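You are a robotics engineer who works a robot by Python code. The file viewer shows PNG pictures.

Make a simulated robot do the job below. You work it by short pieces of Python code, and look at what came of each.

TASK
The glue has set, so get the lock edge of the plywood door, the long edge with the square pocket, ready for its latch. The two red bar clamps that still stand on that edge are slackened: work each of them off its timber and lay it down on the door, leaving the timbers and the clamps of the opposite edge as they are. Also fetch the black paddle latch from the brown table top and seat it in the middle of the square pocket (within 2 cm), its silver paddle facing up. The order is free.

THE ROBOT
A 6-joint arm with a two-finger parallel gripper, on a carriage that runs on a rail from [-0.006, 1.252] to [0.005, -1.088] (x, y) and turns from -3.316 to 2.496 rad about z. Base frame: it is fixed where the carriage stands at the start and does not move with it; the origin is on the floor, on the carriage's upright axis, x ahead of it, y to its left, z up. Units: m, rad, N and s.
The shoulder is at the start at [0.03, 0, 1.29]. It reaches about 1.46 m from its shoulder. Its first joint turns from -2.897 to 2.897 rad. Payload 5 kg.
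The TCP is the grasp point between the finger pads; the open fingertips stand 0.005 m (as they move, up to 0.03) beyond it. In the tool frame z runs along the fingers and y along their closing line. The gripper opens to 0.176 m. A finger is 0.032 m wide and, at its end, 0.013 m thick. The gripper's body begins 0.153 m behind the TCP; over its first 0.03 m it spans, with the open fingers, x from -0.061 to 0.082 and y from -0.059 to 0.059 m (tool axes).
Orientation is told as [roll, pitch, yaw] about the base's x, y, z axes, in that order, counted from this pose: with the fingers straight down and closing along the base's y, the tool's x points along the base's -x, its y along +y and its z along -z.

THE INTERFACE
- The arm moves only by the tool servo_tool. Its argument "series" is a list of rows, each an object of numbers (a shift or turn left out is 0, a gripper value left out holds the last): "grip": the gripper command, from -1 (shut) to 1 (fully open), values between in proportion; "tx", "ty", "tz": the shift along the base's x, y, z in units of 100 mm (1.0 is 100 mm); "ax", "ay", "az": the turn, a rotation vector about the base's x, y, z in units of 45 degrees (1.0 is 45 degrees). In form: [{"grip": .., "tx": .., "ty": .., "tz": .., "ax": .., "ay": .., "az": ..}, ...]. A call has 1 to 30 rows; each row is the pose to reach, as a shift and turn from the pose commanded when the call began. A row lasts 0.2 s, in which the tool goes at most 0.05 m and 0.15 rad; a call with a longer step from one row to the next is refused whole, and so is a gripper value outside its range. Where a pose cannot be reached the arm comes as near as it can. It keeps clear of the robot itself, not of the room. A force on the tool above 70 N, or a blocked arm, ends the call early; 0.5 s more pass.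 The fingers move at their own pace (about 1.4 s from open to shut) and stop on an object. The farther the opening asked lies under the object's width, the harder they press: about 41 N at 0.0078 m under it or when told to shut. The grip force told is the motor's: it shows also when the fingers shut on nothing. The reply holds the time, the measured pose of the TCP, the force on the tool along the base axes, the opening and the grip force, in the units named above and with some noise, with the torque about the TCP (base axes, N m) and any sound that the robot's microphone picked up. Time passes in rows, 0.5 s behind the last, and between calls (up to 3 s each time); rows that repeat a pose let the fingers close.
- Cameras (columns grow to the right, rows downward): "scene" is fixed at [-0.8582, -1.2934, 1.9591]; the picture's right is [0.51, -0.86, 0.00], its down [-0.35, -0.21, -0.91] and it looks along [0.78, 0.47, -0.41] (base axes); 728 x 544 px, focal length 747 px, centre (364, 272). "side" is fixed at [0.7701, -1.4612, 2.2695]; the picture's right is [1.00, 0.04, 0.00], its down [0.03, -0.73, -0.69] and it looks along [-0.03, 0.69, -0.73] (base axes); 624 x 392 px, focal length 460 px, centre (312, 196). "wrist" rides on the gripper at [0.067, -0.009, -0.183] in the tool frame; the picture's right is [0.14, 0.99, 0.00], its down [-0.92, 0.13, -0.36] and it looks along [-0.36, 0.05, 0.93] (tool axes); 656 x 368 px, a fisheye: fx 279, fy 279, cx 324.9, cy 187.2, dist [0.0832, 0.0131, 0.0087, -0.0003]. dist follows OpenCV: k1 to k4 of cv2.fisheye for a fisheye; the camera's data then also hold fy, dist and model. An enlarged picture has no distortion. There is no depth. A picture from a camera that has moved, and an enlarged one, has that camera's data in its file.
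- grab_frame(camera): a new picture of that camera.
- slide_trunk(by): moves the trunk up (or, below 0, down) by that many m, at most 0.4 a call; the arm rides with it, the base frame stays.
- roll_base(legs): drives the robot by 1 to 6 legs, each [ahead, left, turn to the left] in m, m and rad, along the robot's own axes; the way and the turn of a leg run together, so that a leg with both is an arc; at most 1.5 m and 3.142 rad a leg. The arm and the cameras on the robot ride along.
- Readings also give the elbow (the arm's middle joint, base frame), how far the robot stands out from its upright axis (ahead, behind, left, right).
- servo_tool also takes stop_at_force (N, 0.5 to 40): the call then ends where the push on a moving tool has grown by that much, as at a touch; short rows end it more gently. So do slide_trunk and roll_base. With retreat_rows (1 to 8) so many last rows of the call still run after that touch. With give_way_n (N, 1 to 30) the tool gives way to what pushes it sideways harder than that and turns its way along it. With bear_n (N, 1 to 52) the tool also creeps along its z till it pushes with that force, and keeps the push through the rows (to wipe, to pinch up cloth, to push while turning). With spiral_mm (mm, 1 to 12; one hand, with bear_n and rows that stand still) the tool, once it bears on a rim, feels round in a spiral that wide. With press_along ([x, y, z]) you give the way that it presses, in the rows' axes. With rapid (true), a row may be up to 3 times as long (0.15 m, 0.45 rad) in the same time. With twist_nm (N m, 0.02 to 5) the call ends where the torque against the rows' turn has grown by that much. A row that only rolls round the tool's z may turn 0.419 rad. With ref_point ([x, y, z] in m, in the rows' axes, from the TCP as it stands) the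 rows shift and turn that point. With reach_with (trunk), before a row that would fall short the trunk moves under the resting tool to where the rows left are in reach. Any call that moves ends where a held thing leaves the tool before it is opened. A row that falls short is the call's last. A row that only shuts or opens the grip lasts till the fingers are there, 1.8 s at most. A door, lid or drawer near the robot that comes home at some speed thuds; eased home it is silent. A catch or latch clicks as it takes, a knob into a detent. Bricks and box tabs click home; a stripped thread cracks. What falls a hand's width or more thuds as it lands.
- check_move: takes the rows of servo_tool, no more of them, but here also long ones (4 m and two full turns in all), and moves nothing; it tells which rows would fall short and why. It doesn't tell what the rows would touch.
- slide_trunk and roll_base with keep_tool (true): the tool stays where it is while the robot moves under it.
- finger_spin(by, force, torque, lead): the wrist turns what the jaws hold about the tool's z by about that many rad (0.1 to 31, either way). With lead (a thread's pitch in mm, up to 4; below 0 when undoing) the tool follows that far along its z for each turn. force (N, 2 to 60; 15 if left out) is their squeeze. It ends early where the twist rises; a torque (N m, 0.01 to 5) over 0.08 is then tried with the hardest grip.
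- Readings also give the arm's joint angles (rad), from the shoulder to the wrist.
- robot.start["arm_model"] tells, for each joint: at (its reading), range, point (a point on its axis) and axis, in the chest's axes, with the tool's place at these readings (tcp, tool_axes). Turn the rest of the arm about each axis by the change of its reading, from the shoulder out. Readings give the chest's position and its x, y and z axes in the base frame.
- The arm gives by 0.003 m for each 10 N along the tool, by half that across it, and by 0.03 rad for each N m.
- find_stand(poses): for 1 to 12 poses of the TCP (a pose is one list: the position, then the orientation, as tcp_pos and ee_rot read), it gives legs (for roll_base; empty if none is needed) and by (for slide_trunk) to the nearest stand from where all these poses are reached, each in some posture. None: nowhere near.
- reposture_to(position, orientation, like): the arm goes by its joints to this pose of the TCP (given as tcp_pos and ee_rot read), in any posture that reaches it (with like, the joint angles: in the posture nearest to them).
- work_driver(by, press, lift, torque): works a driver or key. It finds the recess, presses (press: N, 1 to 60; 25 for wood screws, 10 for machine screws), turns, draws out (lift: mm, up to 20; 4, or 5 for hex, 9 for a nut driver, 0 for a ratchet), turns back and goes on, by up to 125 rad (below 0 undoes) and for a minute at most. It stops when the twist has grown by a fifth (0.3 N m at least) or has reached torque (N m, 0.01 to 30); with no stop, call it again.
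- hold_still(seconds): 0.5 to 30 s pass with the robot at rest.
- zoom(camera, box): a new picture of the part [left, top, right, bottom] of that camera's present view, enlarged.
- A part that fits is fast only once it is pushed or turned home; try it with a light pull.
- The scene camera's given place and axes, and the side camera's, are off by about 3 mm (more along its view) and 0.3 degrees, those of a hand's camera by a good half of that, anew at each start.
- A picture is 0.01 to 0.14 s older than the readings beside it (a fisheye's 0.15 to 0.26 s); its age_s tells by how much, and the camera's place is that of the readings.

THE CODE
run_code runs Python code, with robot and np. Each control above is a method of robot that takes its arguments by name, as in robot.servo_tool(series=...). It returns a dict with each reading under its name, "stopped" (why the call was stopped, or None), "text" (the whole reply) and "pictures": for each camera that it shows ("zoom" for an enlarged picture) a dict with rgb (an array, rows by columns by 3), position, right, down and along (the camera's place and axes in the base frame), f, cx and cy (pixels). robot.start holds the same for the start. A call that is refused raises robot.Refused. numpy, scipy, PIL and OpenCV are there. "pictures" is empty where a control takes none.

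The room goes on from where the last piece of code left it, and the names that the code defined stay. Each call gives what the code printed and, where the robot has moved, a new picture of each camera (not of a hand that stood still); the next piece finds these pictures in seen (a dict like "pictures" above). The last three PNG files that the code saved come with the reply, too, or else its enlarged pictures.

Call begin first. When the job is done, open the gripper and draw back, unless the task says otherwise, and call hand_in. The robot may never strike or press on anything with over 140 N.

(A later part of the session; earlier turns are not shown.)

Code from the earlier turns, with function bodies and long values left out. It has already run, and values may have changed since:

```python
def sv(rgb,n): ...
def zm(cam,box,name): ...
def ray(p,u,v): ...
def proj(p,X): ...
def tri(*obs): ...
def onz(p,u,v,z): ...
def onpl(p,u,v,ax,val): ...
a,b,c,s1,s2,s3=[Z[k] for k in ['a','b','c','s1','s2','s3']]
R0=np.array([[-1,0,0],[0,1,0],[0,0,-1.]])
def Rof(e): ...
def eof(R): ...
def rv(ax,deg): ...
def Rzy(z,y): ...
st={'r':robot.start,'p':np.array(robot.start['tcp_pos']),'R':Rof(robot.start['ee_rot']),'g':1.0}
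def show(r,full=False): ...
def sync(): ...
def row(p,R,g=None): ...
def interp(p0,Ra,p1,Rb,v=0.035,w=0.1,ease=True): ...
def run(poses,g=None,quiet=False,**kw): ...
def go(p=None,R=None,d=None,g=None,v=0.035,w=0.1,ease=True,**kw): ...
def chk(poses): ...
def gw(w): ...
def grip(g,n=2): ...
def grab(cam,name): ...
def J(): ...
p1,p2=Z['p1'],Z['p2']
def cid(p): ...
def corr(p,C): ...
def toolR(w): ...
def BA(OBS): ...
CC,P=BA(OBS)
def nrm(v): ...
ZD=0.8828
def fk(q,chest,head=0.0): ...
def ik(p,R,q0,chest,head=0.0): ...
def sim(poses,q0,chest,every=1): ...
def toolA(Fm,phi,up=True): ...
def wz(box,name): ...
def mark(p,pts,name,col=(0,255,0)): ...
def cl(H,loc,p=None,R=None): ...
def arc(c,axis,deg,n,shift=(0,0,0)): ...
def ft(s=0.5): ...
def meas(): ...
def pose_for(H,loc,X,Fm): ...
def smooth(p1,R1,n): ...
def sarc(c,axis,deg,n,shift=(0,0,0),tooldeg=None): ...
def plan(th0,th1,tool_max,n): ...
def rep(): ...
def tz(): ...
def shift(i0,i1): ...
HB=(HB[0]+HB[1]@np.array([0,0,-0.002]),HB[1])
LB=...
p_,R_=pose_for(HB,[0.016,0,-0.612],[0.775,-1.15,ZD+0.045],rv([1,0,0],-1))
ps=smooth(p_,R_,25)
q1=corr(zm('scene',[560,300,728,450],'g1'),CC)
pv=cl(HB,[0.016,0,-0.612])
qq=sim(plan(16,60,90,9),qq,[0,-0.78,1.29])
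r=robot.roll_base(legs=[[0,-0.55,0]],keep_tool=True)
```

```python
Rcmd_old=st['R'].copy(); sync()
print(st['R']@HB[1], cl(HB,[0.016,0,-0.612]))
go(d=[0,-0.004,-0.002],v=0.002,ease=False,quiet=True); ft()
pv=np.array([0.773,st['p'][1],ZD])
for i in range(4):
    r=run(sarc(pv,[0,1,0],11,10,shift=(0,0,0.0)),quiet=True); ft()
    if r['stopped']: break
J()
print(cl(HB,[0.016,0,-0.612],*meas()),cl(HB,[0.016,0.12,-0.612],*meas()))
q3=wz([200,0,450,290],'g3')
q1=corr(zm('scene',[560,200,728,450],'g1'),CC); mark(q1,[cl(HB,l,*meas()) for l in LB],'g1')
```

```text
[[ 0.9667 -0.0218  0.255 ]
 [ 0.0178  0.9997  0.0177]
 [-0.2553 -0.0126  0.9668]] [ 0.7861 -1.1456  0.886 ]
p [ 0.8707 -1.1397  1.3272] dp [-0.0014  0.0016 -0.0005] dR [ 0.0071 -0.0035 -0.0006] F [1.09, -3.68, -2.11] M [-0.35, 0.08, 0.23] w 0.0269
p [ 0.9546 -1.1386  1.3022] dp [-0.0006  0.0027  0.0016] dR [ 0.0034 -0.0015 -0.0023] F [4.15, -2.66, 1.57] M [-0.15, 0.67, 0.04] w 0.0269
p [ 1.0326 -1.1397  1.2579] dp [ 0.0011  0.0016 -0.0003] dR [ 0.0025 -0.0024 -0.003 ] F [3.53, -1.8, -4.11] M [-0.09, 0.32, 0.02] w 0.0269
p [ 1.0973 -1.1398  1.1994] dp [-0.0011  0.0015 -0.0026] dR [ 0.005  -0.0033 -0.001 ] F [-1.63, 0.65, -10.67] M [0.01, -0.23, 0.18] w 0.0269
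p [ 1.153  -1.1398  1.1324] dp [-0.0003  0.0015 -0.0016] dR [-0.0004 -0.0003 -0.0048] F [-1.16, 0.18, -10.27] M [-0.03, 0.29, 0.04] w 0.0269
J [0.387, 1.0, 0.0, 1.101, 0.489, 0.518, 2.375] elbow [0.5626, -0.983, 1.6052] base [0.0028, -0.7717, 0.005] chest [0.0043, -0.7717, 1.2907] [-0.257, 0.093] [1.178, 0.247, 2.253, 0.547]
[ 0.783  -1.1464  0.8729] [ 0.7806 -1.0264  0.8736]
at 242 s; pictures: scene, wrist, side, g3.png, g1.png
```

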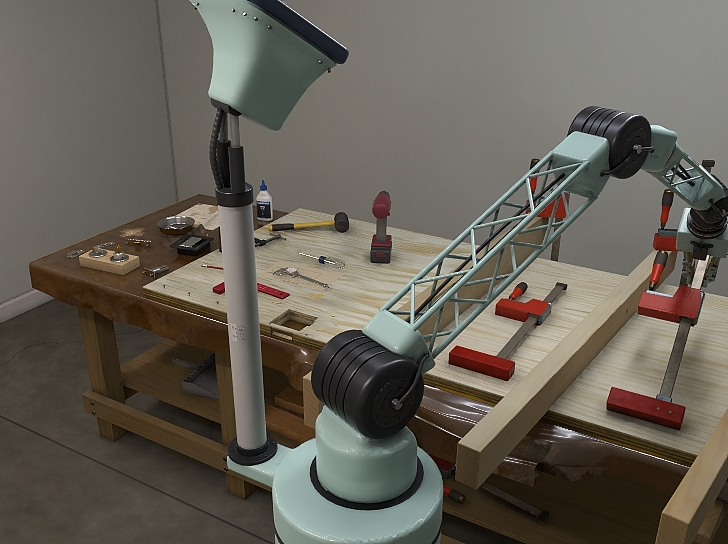

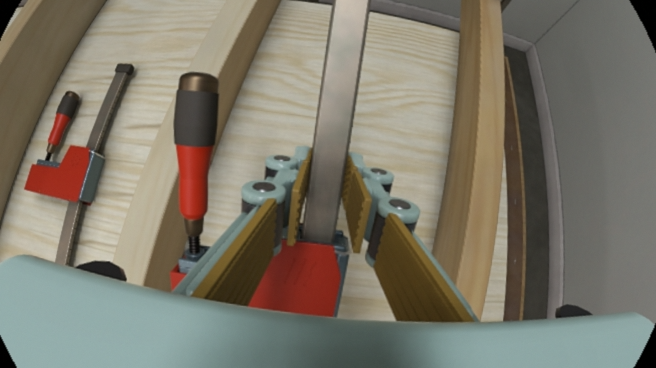

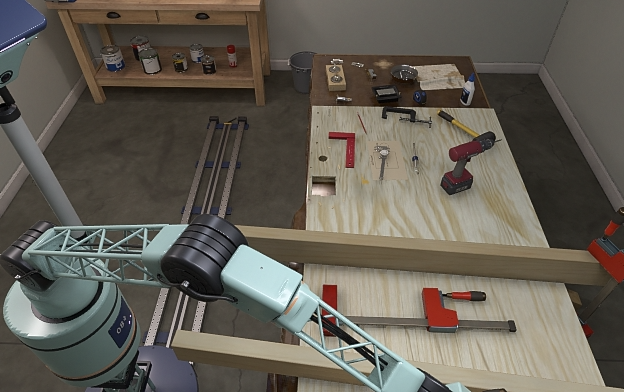

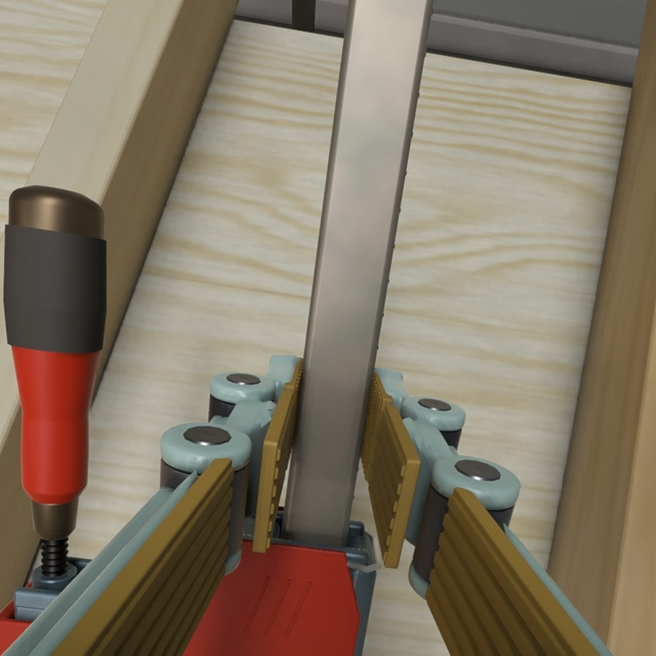

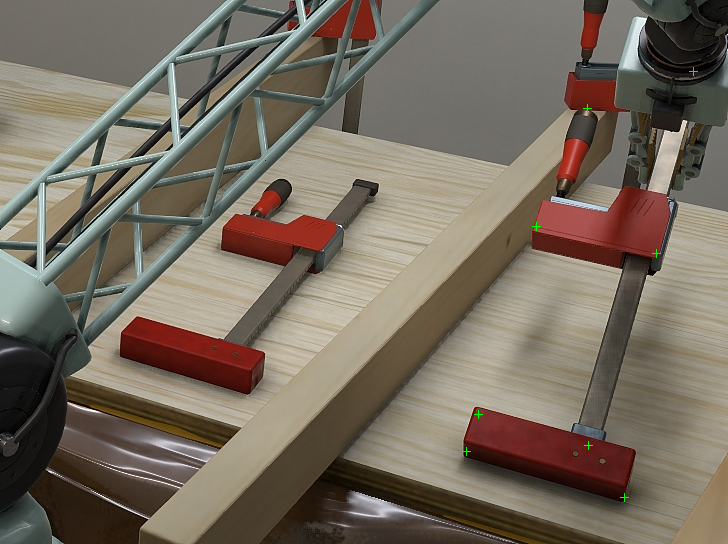

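```python
r=robot.roll_base(legs=[[0,-0.18,0]],keep_tool=True); show(r); J(); ft(); sync()
pv=np.array([0.775,st['p'][1],ZD])
g=st['p']+0.015*st['R'][:,2]; dv=g-pv; th=np.degrees(np.arctan2(dv[0],dv[2])+np.arcsin(0.016/np.linalg.norm(dv))); print(th,np.linalg.norm(dv),st['R'][:,2])
ps=plan(th,90,th+16,6); sim(ps,st['r']['joint angles'],st['r']['chest position'])
r=run(sarc(pv,[0,1,0],16,13),quiet=True); ft()
if not r['stopped']:
    r=run(sarc(pv,[0,1,0],86-th-16,10,tooldeg=0),quiet=True); ft()
J()
q3=wz([150,0,450,330],'g3')
zm('scene',[560,240,728,450],'g1')
```

```text
t 246.0 p [ 1.1527 -1.1432  1.1311] e [ 0.     0.608 -3.127] F [0.5, 0.7, -11.1] M [0.01, -0.43, -0.29] w 0.0269 gf 40.8 stop None
J [0.208, 0.918, 0.0, 1.292, 0.367, 0.358, 2.613] elbow [0.5652, -1.0633, 1.6512] base [0.0051, -0.9486, -0.002] chest [0.0046, -0.9492, 1.2898] [-0.257, 0.093] [1.178, 0.247, 2.432, 0.37]
p [ 1.1524 -1.1433  1.1315] dp [-0.0009 -0.002  -0.0025] dR [-0.0062  0.0066 -0.0098] F [0.64, 0.5, -9.7] M [0.09, -0.12, -0.23] w 0.0269
60.540247974976914 0.4526038706946688 [ 0.5712  0.0083 -0.8208]
0 [ 1.172 -1.143  1.098] [0.2  1.   1.14 0.23 0.5  2.76] el [ 0.59 -1.06  1.6 ] wr [ 1.01 -1.15  1.39]  
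1 [ 1.189 -1.143  1.063] [0.19 1.09 0.97 0.15 0.65 2.84] el [ 0.62 -1.06  1.55] wr [ 1.05 -1.15  1.37]  
2 [ 1.203 -1.143  1.027] [0.18 1.2  0.77 0.1  0.83 2.89] el [ 0.65 -1.06  1.48] wr [ 1.09 -1.15  1.34]  
3 [ 1.213 -1.143  0.99 ] [0.18 1.28 0.67 0.09 0.88 2.9 ] el [ 0.66 -1.06  1.43] wr [ 1.11 -1.15  1.31]  
4 [ 1.219 -1.143  0.952] [0.18 1.33 0.62 0.09 0.87 2.9 ] el [ 0.67 -1.06  1.4 ] wr [ 1.11 -1.15  1.27]  
5 [ 1.222 -1.143  0.913] [0.18 1.38 0.58 0.09 0.86 2.9 ] el [ 0.67 -1.07  1.37] wr [ 1.11 -1.15  1.23]  
p [ 1.2059 -1.1424  1.0165] dp [-0.0004  0.0009 -0.0013] dR [-0.0012  0.0028 -0.0015] F [-0.68, 1.01, -9.62] M [0.07, 0.0, -0.22] w 0.0269
p [ 1.2192 -1.1423  0.9438] dp [-0.0011  0.001  -0.0007] dR [-0.0012  0.0028  0.0025] F [-2.43, 1.15, -9.56] M [0.05, 0.1, -0.25] w 0.0269
J [0.18, 1.339, 0.0, 0.62, 0.082, 0.866, 2.906] elbow [0.6668, -1.0625, 1.3941] base [0.0052, -0.9487, -0.002] chest [0.0043, -0.9492, 1.2898] [-0.257, 0.093] [1.239, 0.247, 2.432, 0.37]
at 253 s; pictures: scene, wrist, side, g3.png, g1.png
```

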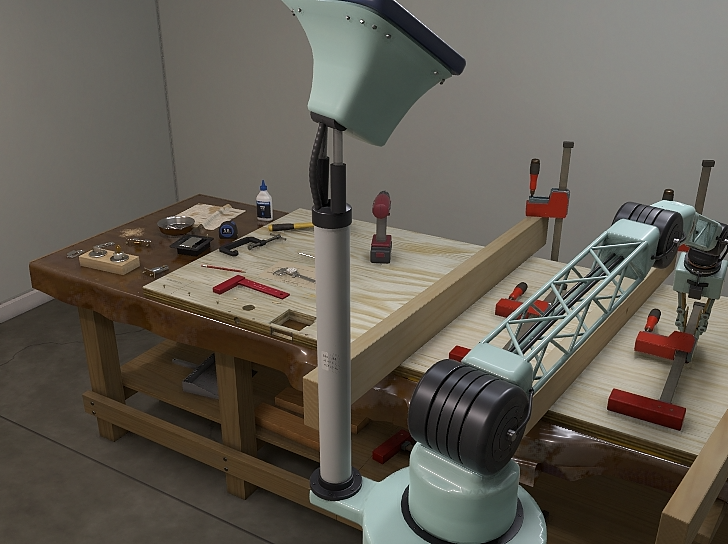

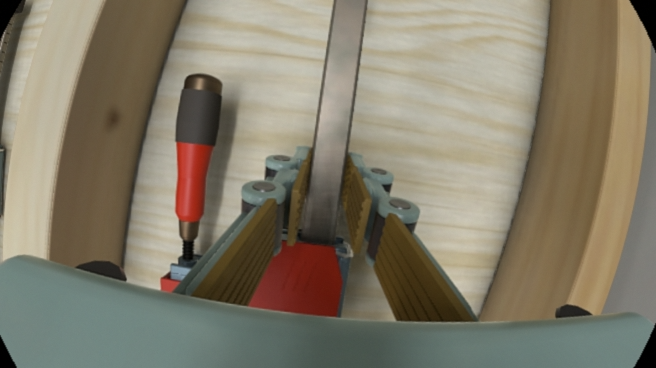

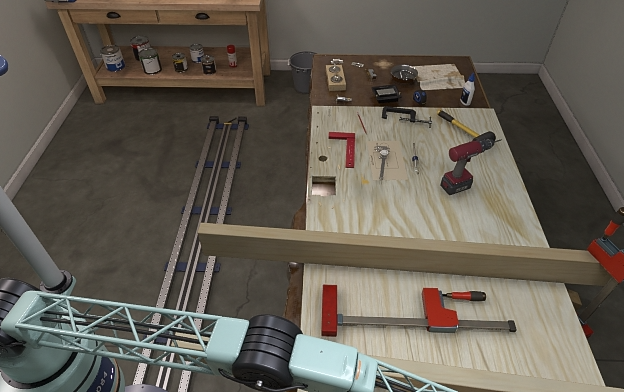

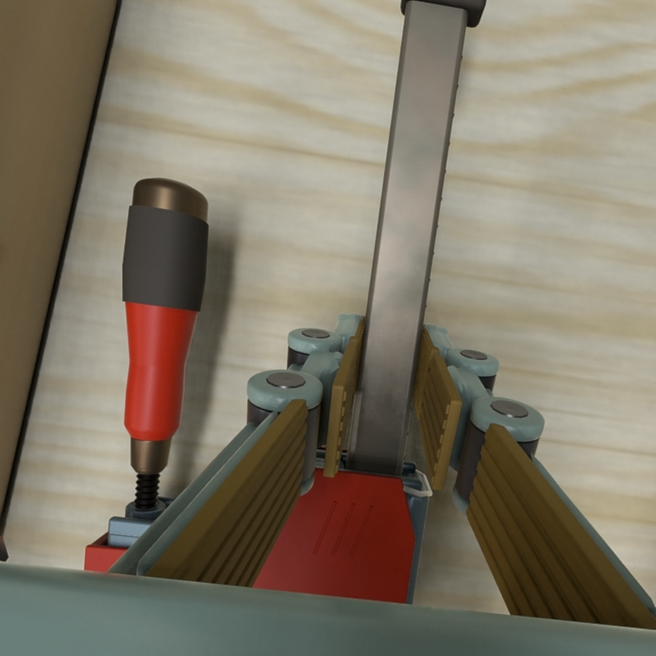

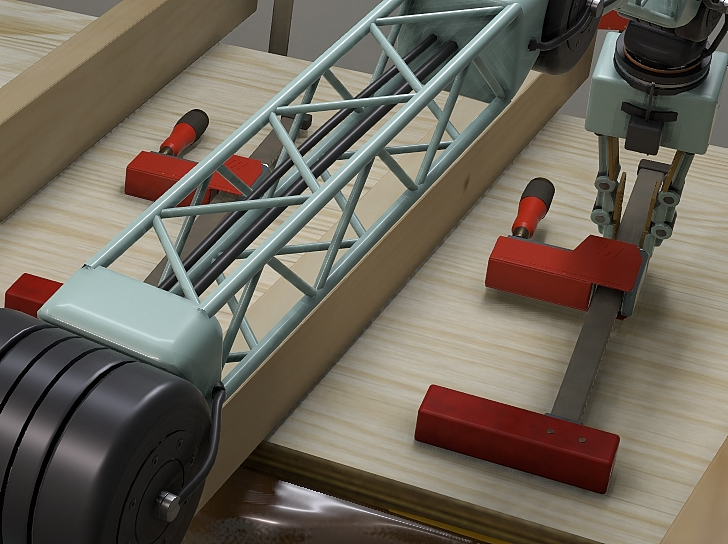

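```python
go(d=[0.001,0,-0.014],v=0.004,quiet=True); ft()
r=go(d=[0.0005,0,-0.02],v=0.0012,ease=False,stop_at_force=9); ft()
if r['stopped'] and st['r']['tcp_pos'][2]<0.923:
    go(d=[0,0,-0.0015],v=0.001,ease=False,quiet=True); ft()
    grip(gw(0.024),3); grip(gw(0.032),3); grip(gw(0.06),3); ft()
    go(st['p']-0.05*st['R'][:,2],v=0.01,quiet=True); ft()
    go(d=[-0.17,0.03,0.35],v=0.03,quiet=True); ft(); J()
zm('scene',[540,240,728,450],'g1')
```

```text
p [ 1.2205 -1.1414  0.9286] dp [-0.0008  0.0019 -0.0019] dR [-0.002  -0.0063  0.0022] F [-1.32, 0.29, -9.9] M [0.09, 0.42, -0.27] w 0.0269
t 258.7 p [ 1.2215 -1.1416  0.918 ] e [-0.002  0.335 -3.127] F [1.5, -0.7, -3.2] M [0.0, 0.38, -0.25] w 0.0269 gf 41.1 stop stopped in row 17: the force on the tool changed by as much as was asked; the commanded pose now lies on the row's line, as far along as the tool got
   >> joints allow a turn about the tool's z of: [0.0, -5.76]
   >> stopped in row 17: the force on the tool changed by as much as was asked; the commanded pose now lies on the row's line, as far along as the tool got
p [ 1.2215 -1.1416  0.918 ] dp [0. 0. 0.] dR [0. 0. 0.] F [2.07, -0.11, -4.54] M [0.02, 0.09, -0.17] w 0.0269
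p [ 1.2215 -1.1417  0.918 ] dp [ 0.     -0.0001  0.0015] dR [0. 0. 0.] F [-1.28, 2.02, -3.3] M [0.0, 0.47, -0.32] w 0.0269
t 261.0 p [ 1.2215 -1.1417  0.918 ] e [-0.004  0.335 -3.126] F [0.0, 2.0, -3.9] M [-0.11, 0.14, -0.27] w 0.0269 gf 13.5 stop None
   >> mean force: [0.05, 1.42, -2.64]
   >> joints allow a turn about the tool's z of: [0.0, -5.76]
t 263.8 p [ 1.2217 -1.143   0.9183] e [-0.004  0.331 -3.126] F [-2.1, 0.3, 4.0] M [-0.03, 0.04, -0.01] w 0.0317 gf 0.1 stop None
   >> mean force: [-0.08, -0.07, 0.54]
   >> joints allow a turn about the tool's z of: [0.0, -5.76]
t 264.9 p [ 1.2218 -1.1439  0.9191] e [-0.003  0.332 -3.127] F [-0.3, 1.3, 2.6] M [-0.09, 0.03, -0.05] w 0.0606 gf 0.1 stop None
   >> mean force: [-0.21, 0.84, 3.41]
   >> joints allow a turn about the tool's z of: [0.0, -5.76]
p [ 1.2218 -1.1439  0.9191] dp [ 0.0003 -0.0023  0.0026] dR [0.0009 0.003  0.0003] F [-0.48, 0.41, 2.98] M [-0.08, 0.04, -0.03] w 0.0606
p [ 1.2054 -1.1426  0.9626] dp [ 0.0003 -0.0007 -0.0011] dR [0.0019 0.002  0.0007] F [0.2, 0.52, -0.12] M [-0.02, 0.02, 0.0] w 0.0606
p [ 1.0341 -1.1151  1.313 ] dp [-0.001  -0.0032 -0.0007] dR [0.0018 0.004  0.0007] F [-0.07, -0.04, 0.19] M [-0.01, 0.03, -0.01] w 0.0606
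J [0.187, 0.7, 0.0, 1.244, 0.091, 0.874, 2.892] elbow [0.4827, -1.0314, 1.7564] base [0.0052, -0.9487, -0.002] chest [0.0055, -0.9489, 1.2899] [-0.257, 0.093] [1.056, 0.247, 2.432, 0.37]
at 272 s; pictures: scene, wrist, side, g1.png
```

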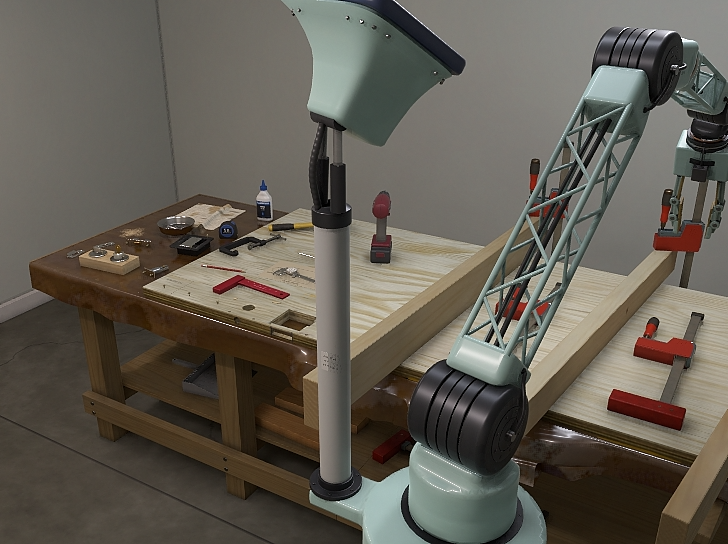

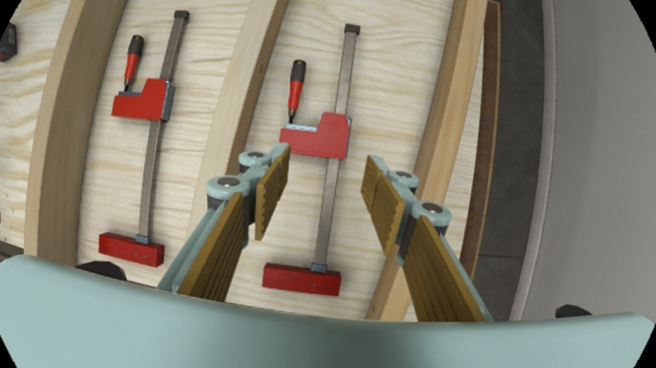

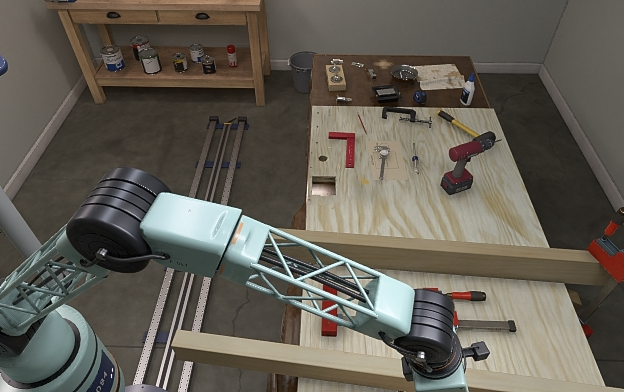

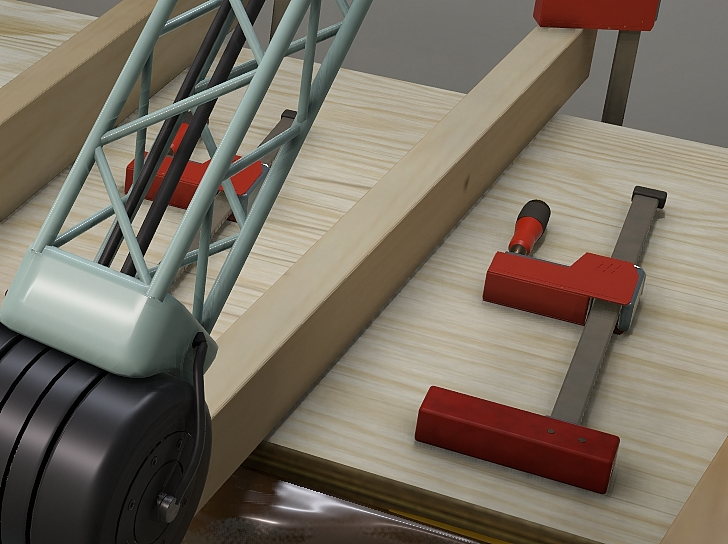

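```python
sync()
Rd=rv([0,0,1],180)@R0
go([0.80,-1.10,1.30],Rd,quiet=True); J()
Rs=st['R']; run([(st['p'].copy(),Rs@rv([0,0,1],-a_)) for a_ in np.linspace(0,180,25)[1:]],g=1.0); J()
r=robot.roll_base(legs=[[0,1.0,0]]); show(r); J(); sync()
go([0.77,-0.085,1.03],R0,quiet=True); ft(); J()
k1=wz([220,60,440,280],'k1')
```

```text
J [0.194, 0.508, 0.0, 1.611, 0.003, 1.019, 2.944] elbow [0.3855, -1.0196, 1.8339] base [0.0051, -0.9487, -0.002] chest [0.0056, -0.9488, 1.2899] [-0.257, 0.093] [0.886, 0.247, 2.432, 0.37]
t 279.2 p [ 0.8031 -1.0972  1.2996] e [ 0.001 -0.003  0.005] F [-0.5, 1.2, 0.5] M [-0.05, -0.02, 0.01] w 0.1761 gf 0.1 stop None
   >> joints allow a turn about the tool's z of: [3.142, -2.793]
J [0.194, 0.506, 0.0, 1.606, 0.003, 1.025, -0.199] elbow [0.3838, -1.0154, 1.8374] base [0.0051, -0.9487, -0.002] chest [0.0055, -0.9489, 1.29] [-0.257, 0.093] [0.858, 0.247, 2.432, 0.37]
t 284.6 p [ 0.7961 -0.0915  1.2997] e [ 0.001 -0.003 -0.003] F [0.4, 0.4, 0.8] M [0.0, 0.0, 0.0] w 0.1761 gf 0.1 stop None
J [0.192, 0.506, 0.0, 1.607, 0.002, 1.023, -0.19] elbow [0.3795, -0.0109, 1.8352] base [-0.0019, 0.0541, -0.002] chest [-0.0005, 0.0574, 1.2918] [-0.257, 0.093] [0.858, 0.247, 1.425, 1.376]
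p [ 0.7709 -0.0844  1.0297] dp [ 0.0009  0.0006 -0.0003] dR [ 0.002 -0.004 -0.003] F [0.25, 0.08, -0.38] M [0.0, -0.02, -0.02] w 0.1761
J [0.19, 0.737, 0.0, 1.857, 0.005, 0.543, -0.192] elbow [0.4935, -0.0307, 1.7422] base [-0.0019, 0.0541, -0.002] chest [-0.0005, 0.0574, 1.2919] [-0.257, 0.093] [0.834, 0.247, 1.425, 1.376]
at 288 s; pictures: scene, wrist, side, k1.png
```

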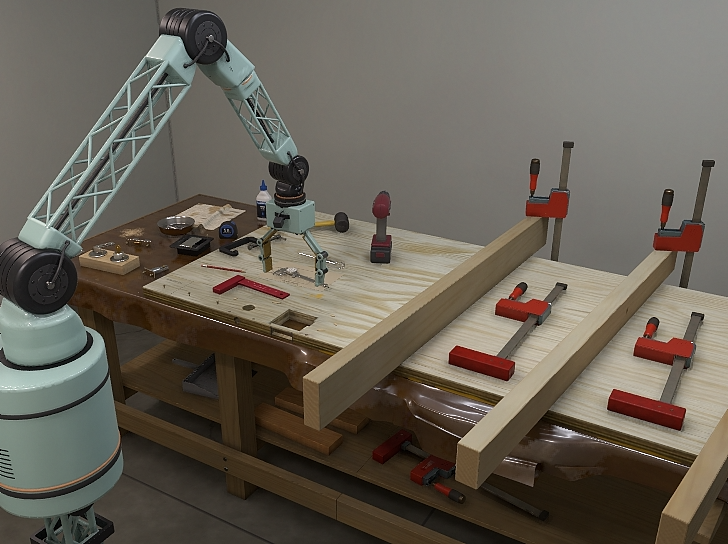

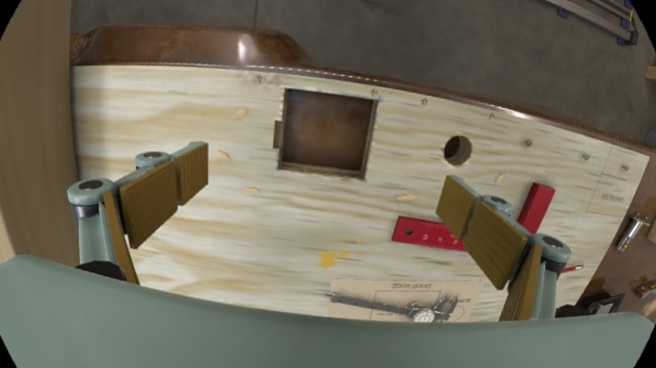

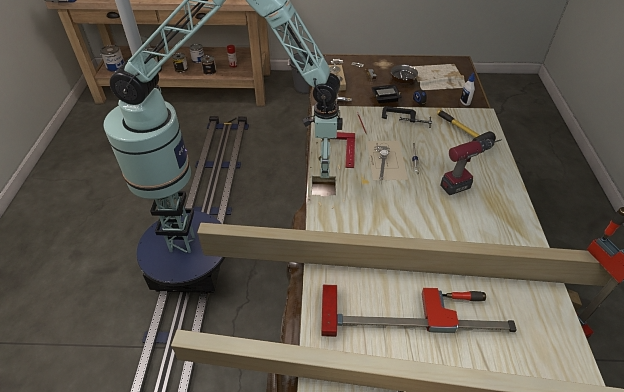

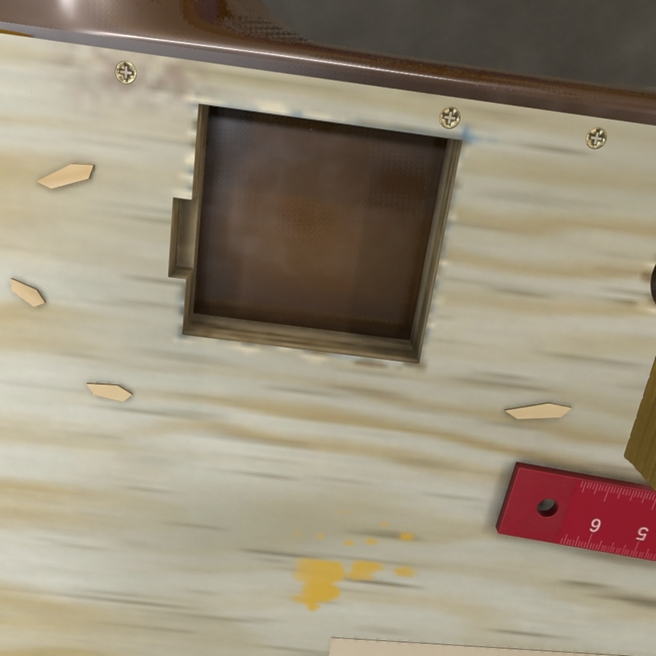

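```python
pk=np.array([onz(k1,u,v,ZD) for u,v in [(199,103),(462,140),(420,363),(183,334)]]); print(pk,pk.mean(0))
print('notch',onz(k1,173,198,ZD),onz(k1,168,276,ZD))
print('scr',onz(k1,450,117,ZD),onz(k1,126,72,ZD))
print('floor',tri((k1,409,340),(corr(p1,CC),311,263)))
go([0.85,-0.05,1.2],R0,quiet=True)
r=robot.roll_base(legs=[[0,0.55,0]]); show(r); J(); sync()
ps=interp(st['p'],st['R'],np.array([1.07,0.62,1.08]),R0); sim(ps,st['r']['joint angles'],st['r']['chest position'],5)
run(ps,quiet=True); ft(); J()
l1=wz([220,40,440,260],'l1')
```

```text
[[ 0.7177 -0.139   0.8828]
 [ 0.7174 -0.0294  0.8828]
 [ 0.8169 -0.0282  0.8828]
 [ 0.8175 -0.1382  0.8828]] [ 0.7674 -0.0837  0.8828]
notch [ 0.7572 -0.1469  0.8828] [ 0.7915 -0.1468  0.8828]
scr [ 0.7092 -0.0361  0.8828] [ 0.71   -0.1691  0.8828]
floor (array([ 0.8164, -0.0287,  0.8494]), [0.0007, 0.0007])
t 292.7 p [0.8487 0.5055 1.2008] e [-0.001 -0.004 -0.003] F [0.1, -0.1, 0.4] M [-0.13, -0.02, 0.01] w 0.1761 gf 0.0 stop None
J [0.127, 0.644, 0.0, 1.58, -0.002, 0.915, -0.124] elbow [0.4495, 0.5568, 1.7862] base [-0.0036, 0.6124, 0.0] chest [-0.003, 0.6119, 1.2913] [-0.257, 0.093] [0.912, 0.247, 0.872, 1.929]
0 [0.858 0.51  1.196] [ 0.12  0.66  1.56 -0.    0.92 -0.12] el [0.46 0.56 1.78] wr [0.86 0.51 1.53]  
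5 [0.987 0.577 1.125] [ 0.04  0.89  1.22 -0.    1.03 -0.03] el [0.56 0.59 1.66] wr [0.99 0.58 1.46]  
9 [1.07 0.62 1.08] [-0.01  1.08  0.9   0.    1.16  0.01] el [0.62 0.62 1.56] wr [1.07 0.62 1.41]  
p [1.0699 0.6192 1.0799] dp [-0.0001 -0.0008 -0.0001] dR [-0.    -0.001 -0.002] F [-0.01, -0.29, 0.09] M [0.0, 0.01, -0.01] w 0.1761
J [-0.009, 1.077, 0.0, 0.904, 0.0, 1.161, 0.01] elbow [0.6208, 0.6146, 1.5563] base [-0.0036, 0.6119, 0.0] chest [-0.003, 0.6103, 1.2892] [-0.257, 0.093] [1.134, 0.247, 0.873, 1.928]
at 296 s; pictures: scene, wrist, side, l1.png
```

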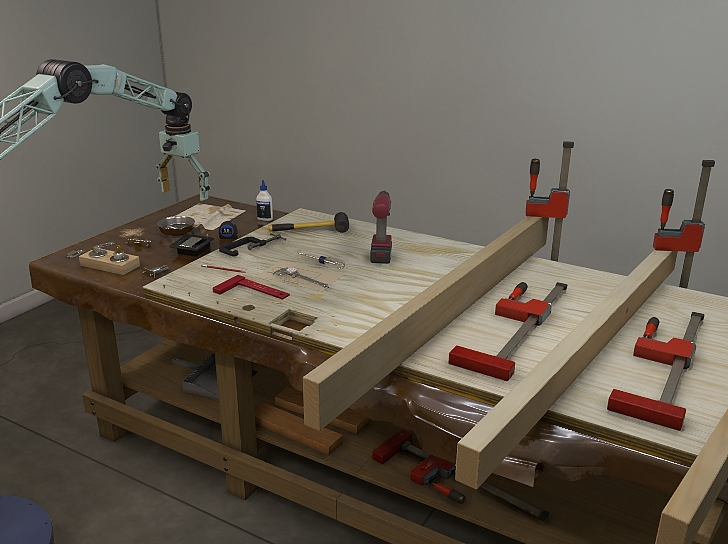

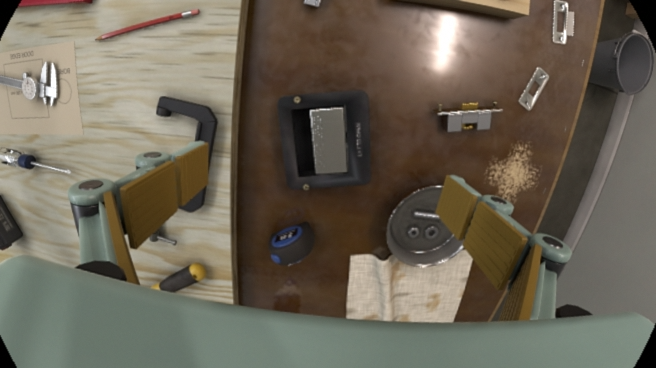

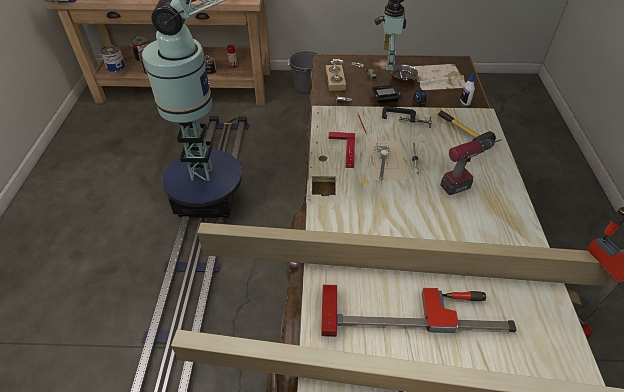

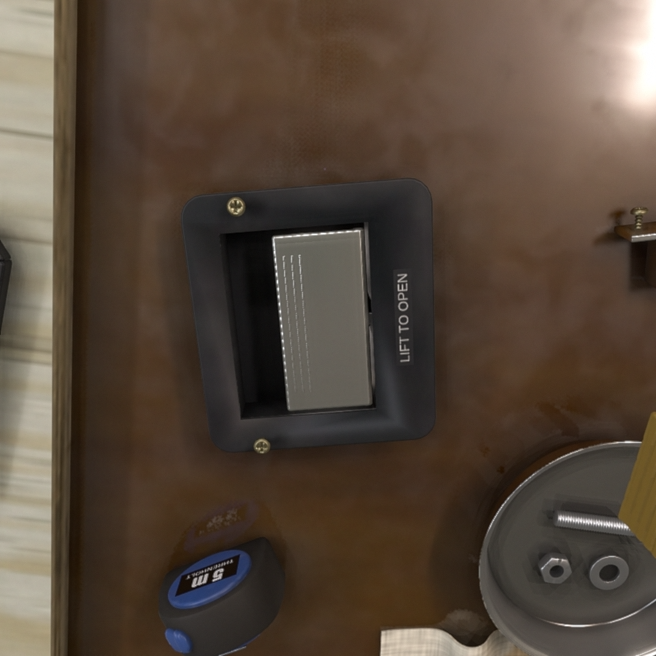

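```python
p2c,cc=corr(p2,CC),corr(c,CC)
print('screws',tri((l1,236,206),(p2c,281,287),(cc,210,200)),tri((l1,262,446),(p2c,430,183),(cc,388,180)))
print('paddle',tri((l1,273,236),(p2c,271,289),(cc,221,194)),tri((l1,288,410),(p2c,381,213),(cc,356,180)),tri((l1,361,229),(p2c,177,275),(cc,207,158)))
print('body bottom',tri((p2c,331,377),(cc,224,261)),tri((p2c,457,295),(cc,375,250)))
for zt in (0.8494,0.846):
  print([onz(p2c,u,v,zt) for u,v in [(161,353),(331,377),(457,295)]],[onz(cc,u,v,zt) for u,v in [(224,261),(375,250)]])
for zf in (0.878,0.882):
  fl=np.array([onz(l1,u,v,zf) for u,v in [(180,197),(431,176),(437,437),(213,454)]]); print(fl,fl.mean(0),np.linalg.norm(fl-np.roll(fl,1,0),axis=1))
ls1=zm('scene',[170,228,220,265],'ls1')
ls2=zm('side',[365,78,410,108],'ls2')
```

```text
screws (array([1.0325, 0.5773, 0.8908]), [0.0002, 0.0004, 0.0003]) (array([1.1527, 0.6033, 0.8913]), [0.0004, 0.0005, 0.0003])
paddle (array([1.0436, 0.5957, 0.8826]), [0.0012, 0.0009, 0.0016]) (array([1.1336, 0.6149, 0.8823]), [0.0006, 0.001, 0.0009]) (array([1.0353, 0.6388, 0.8824]), [0.0004, 0.0003, 0.0002])
body bottom (array([1.046 , 0.5685, 0.848 ]), [0.0006, 0.0006]) (array([1.1496, 0.5915, 0.8432]), [0.0006, 0.0006])
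[array([1.0257, 0.6435, 0.8494]), array([1.0429, 0.5651, 0.8494]), array([1.1376, 0.5799, 0.8494])] [array([1.0458, 0.5675, 0.8494]), array([1.148 , 0.5837, 0.8494])]
[array([1.0314, 0.6494, 0.846 ]), array([1.0488, 0.5708, 0.846 ]), array([1.1438, 0.5856, 0.846 ])] [array([1.0464, 0.5724, 0.846 ]), array([1.1489, 0.5886, 0.846 ])]
[[1.033  0.5483 0.878 ]
 [1.0068 0.6687 0.878 ]
 [1.1399 0.6982 0.878 ]
 [1.1667 0.5762 0.878 ]] [1.0866 0.6228 0.878 ] [0.1366 0.1233 0.1363 0.1249]
[[1.0327 0.5489 0.882 ]
 [1.0068 0.6681 0.882 ]
 [1.1385 0.6972 0.882 ]
 [1.165  0.5766 0.882 ]] [1.0858 0.6227 0.882 ] [0.1352 0.122  0.1349 0.1236]
at 296 s; pictures: ls1.png, ls2.png
```

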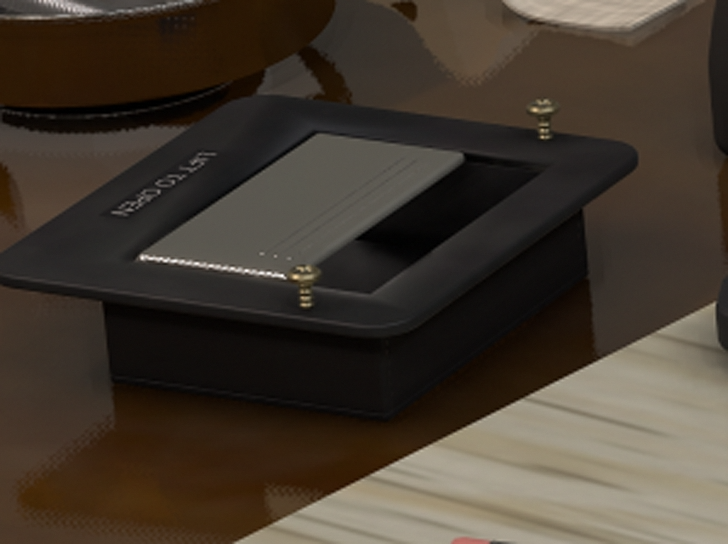

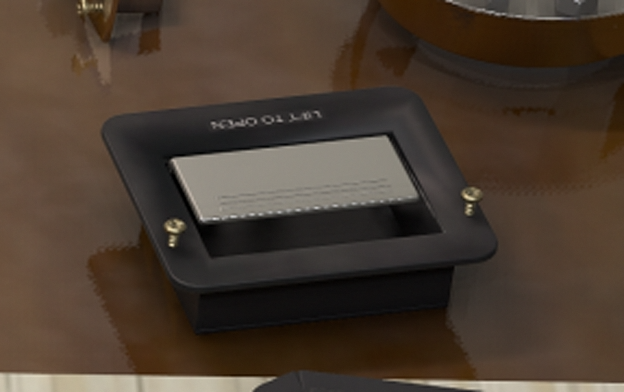

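```python
e1=nrm((fl[3]-fl[0])+(fl[2]-fl[1])); yawL=np.degrees(np.arctan2(e1[1],e1[0])); e2=np.cross([0,0,1],e1); print(yawL, np.degrees(np.arctan2(*((fl[1]-fl[0])+(fl[2]-fl[3]))[[1,0]])))
cL=np.array([1.0861,0.6227,0.88])
RL=rv([0,0,1],yawL-90)@R0
go([cL[0],cL[1],1.0],RL,quiet=True); ft(); J()
fo=wz([150,110,510,280],'fo')
grip(gw(0.135)); ft()
fc=wz([150,110,510,280],'fc')
l2=wz([190,20,470,300],'l2')
```

```text
12.146595145412613 102.33420533760919
p [1.0861 0.621  0.9984] dp [ 0.     -0.0017 -0.0016] dR [-0.0018  0.0037  0.0068] F [0.14, -0.09, 0.1] M [-0.02, -0.02, -0.03] w 0.1761
J [-0.01, 1.178, 0.0, 0.845, -0.002, 1.122, 1.365] elbow [0.6484, 0.6176, 1.4979] base [-0.0036, 0.6119, 0.0] chest [-0.0029, 0.6103, 1.2892] [-0.257, 0.093] [1.208, 0.247, 0.873, 1.928]
t 301.0 p [1.0861 0.621  0.9984] e [-0.006 -0.001 -1.358] F [-0.5, 0.5, -0.3] M [-0.01, 0.02, 0.03] w 0.1354 gf 0.2 stop None
   >> mean force: [-0.09, -0.2, 0.16]
   >> joints allow a turn about the tool's z of: [1.571, -4.363]
p [1.0861 0.621  0.9984] dp [ 0.     -0.0017 -0.0016] dR [-0.0022  0.0057  0.0008] F [0.41, -0.08, -0.04] M [-0.05, 0.01, 0.03] w 0.1354
at 302 s; pictures: scene, wrist, side, fo.png, fc.png, l2.png
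```

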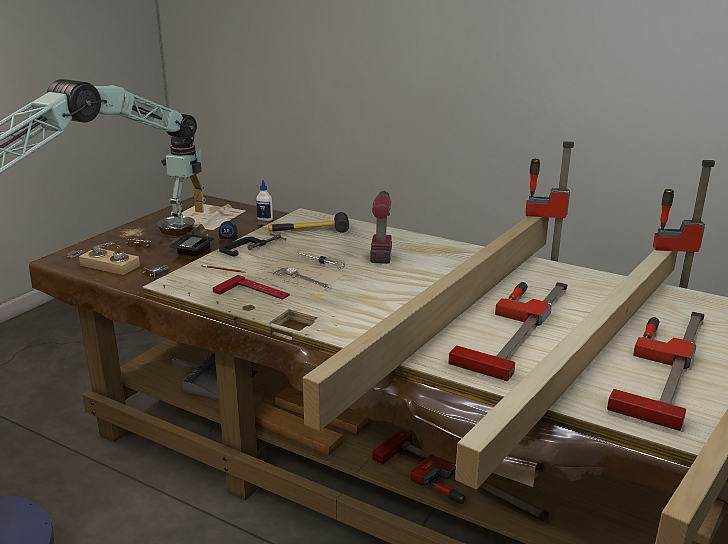

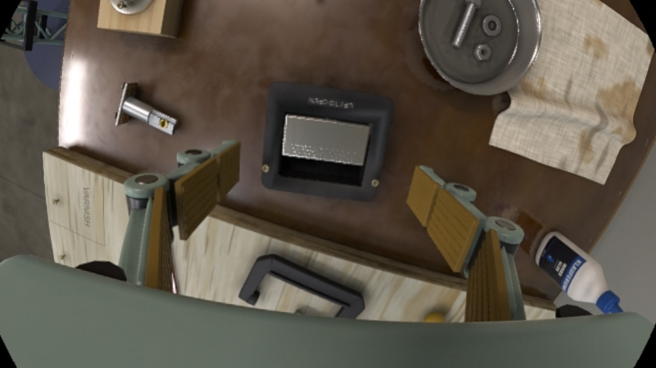

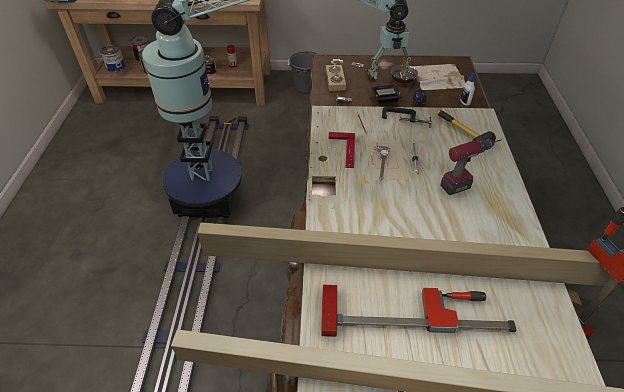

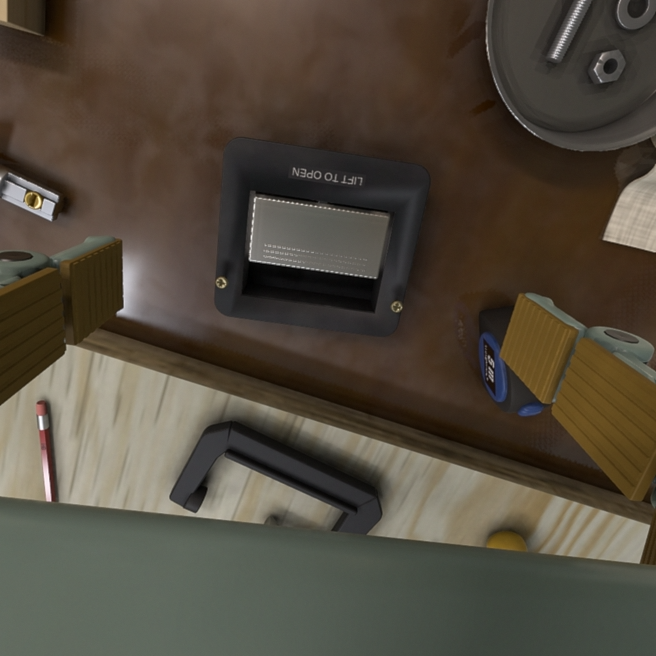

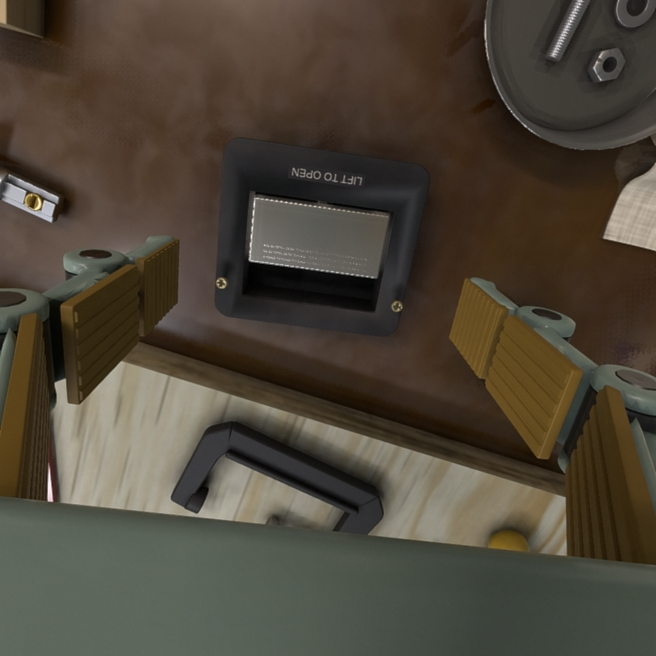

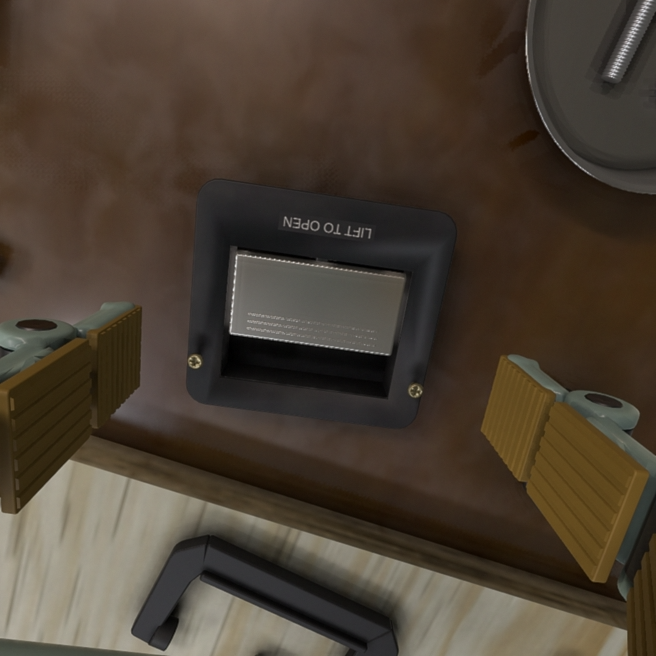

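```python
tp,tR=meas()
def intool(p,u,v,ax,val):
    o,d=ray(p,u,v); o=tR.T@(o-tp); d=tR.T@d; return o+d*(val-o[ax])/d[ax]
for nm,p,pts,w in [('open',fo,[(122,238),(123,308),(520,294),(500,353)],0.1761),('135',fc,[(179,238),(177,303),(466,278),(449,336)],0.1354)]:
    print(nm,[intool(p,u,v,1,s*w/2) for (u,v),s in zip(pts,(-1,-1,1,1))])
print(tri((l2,194,361),(l1,236,206)),tri((l2,415,391),(l1,262,446)))
for zf in (0.879,):
    E=[[(196,215),(186,385)],[(456,240),(421,405)],[(230,179),(435,210)],[(205,404),(395,427)]]
    for e in E:
        print([np.round([(onz(l2,u,v,zf)-cL)@e1,(onz(l2,u,v,zf)-cL)@e2],4) for u,v in e])
ls1c,ls2c=corr(ls1,CC),corr(ls2,CC)
# flange corner heights
for nm,p,uv,ee in [('scene edge top',ls1c,(200,308),(e1,-0.0675)),('scene edge bot',ls1c,(200,317),(e1,-0.0675)),('side edge bot',ls2c,(340,277),(e2,-0.0615))]:
    o,d=ray(p,*uv); t=(ee[1]-(o-cL)@ee[0])/(d@ee[0]); print(nm,o+t*d)
```

```text
open [array([ 0.0153, -0.0881,  0.0056]), array([-0.0173, -0.0881,  0.0057]), array([0.0161, 0.0881, 0.0031]), array([-0.0136,  0.0881,  0.0036])]
135 [array([ 0.0162, -0.0677,  0.0214]), array([-0.0162, -0.0677,  0.0208]), array([0.0171, 0.0677, 0.0152]), array([-0.0137,  0.0677,  0.0169])]
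(array([1.0319, 0.5777, 0.896 ]), [0.0003, 0.0003]) (array([1.1503, 0.6032, 0.8971]), [0.0003, 0.0003])
[array([-0.0695,  0.0413]), array([-0.0695, -0.0534])]
[array([0.0669, 0.0476]), array([ 0.068 , -0.0467])]
[array([-0.0535,  0.061 ]), array([0.0527, 0.0608])]
[array([-0.0578, -0.0637]), array([ 0.0556, -0.0627])]
scene edge top [1.0211 0.6041 0.8798]
scene edge bot [1.021  0.6044 0.8773]
side edge bot [1.0986 0.5625 0.8798]
at 302 s; pictures: none, as the robot has not moved
```

```python
cL2=cL-0.001*e1-0.003*e2
grip(gw(0.162))
go([cL2[0],cL2[1]+0.001,0.92],RL,v=0.015,quiet=True); ft()
go([cL2[0],cL2[1]+0.001,0.891],RL,v=0.005,stop_at_force=4,quiet=True); ft()
grip(gw(0.146)); ft()
l3=wz([170,60,490,330],'l3')
zm('scene',[160,205,230,265],'g1')
zm('side',[360,65,415,110],'g2')
```

```text
t 302.5 p [1.0861 0.621  0.9984] e [-0.006 -0.001 -1.358] F [-0.4, -0.1, 0.2] M [0.01, 0.0, -0.03] w 0.1611 gf 0.1 stop None
   >> mean force: [-0.22, 0.19, -0.13]
   >> joints allow a turn about the tool's z of: [1.571, -4.363]
p [1.0851 0.6204 0.9196] dp [-0.0007 -0.0002 -0.0004] dR [-0.0022  0.0057  0.0008] F [-0.1, 0.17, -0.3] M [-0.03, -0.03, 0.03] w 0.1611
p [1.0861 0.6192 0.8892] dp [ 0.0003 -0.0014 -0.0018] dR [-0.0022  0.0057  0.0008] F [0.16, 0.25, 0.2] M [-0.02, -0.01, 0.02] w 0.1611
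t 308.5 p [1.0861 0.6192 0.8892] e [-0.006 -0.001 -1.358] F [-0.3, -0.3, 0.4] M [0.02, -0.01, 0.01] w 0.1462 gf 0.0 stop None
   >> mean force: [-0.14, -0.4, 0.07]
   >> joints allow a turn about the tool's z of: [1.571, -4.363]
p [1.0861 0.6192 0.8892] dp [ 0.0003 -0.0014 -0.0018] dR [-0.0022  0.0057  0.0008] F [0.02, 0.29, -0.13] M [0.0, 0.01, -0.01] w 0.1462
at 309 s; pictures: scene, wrist, side, l3.png, g1.png, g2.png
```

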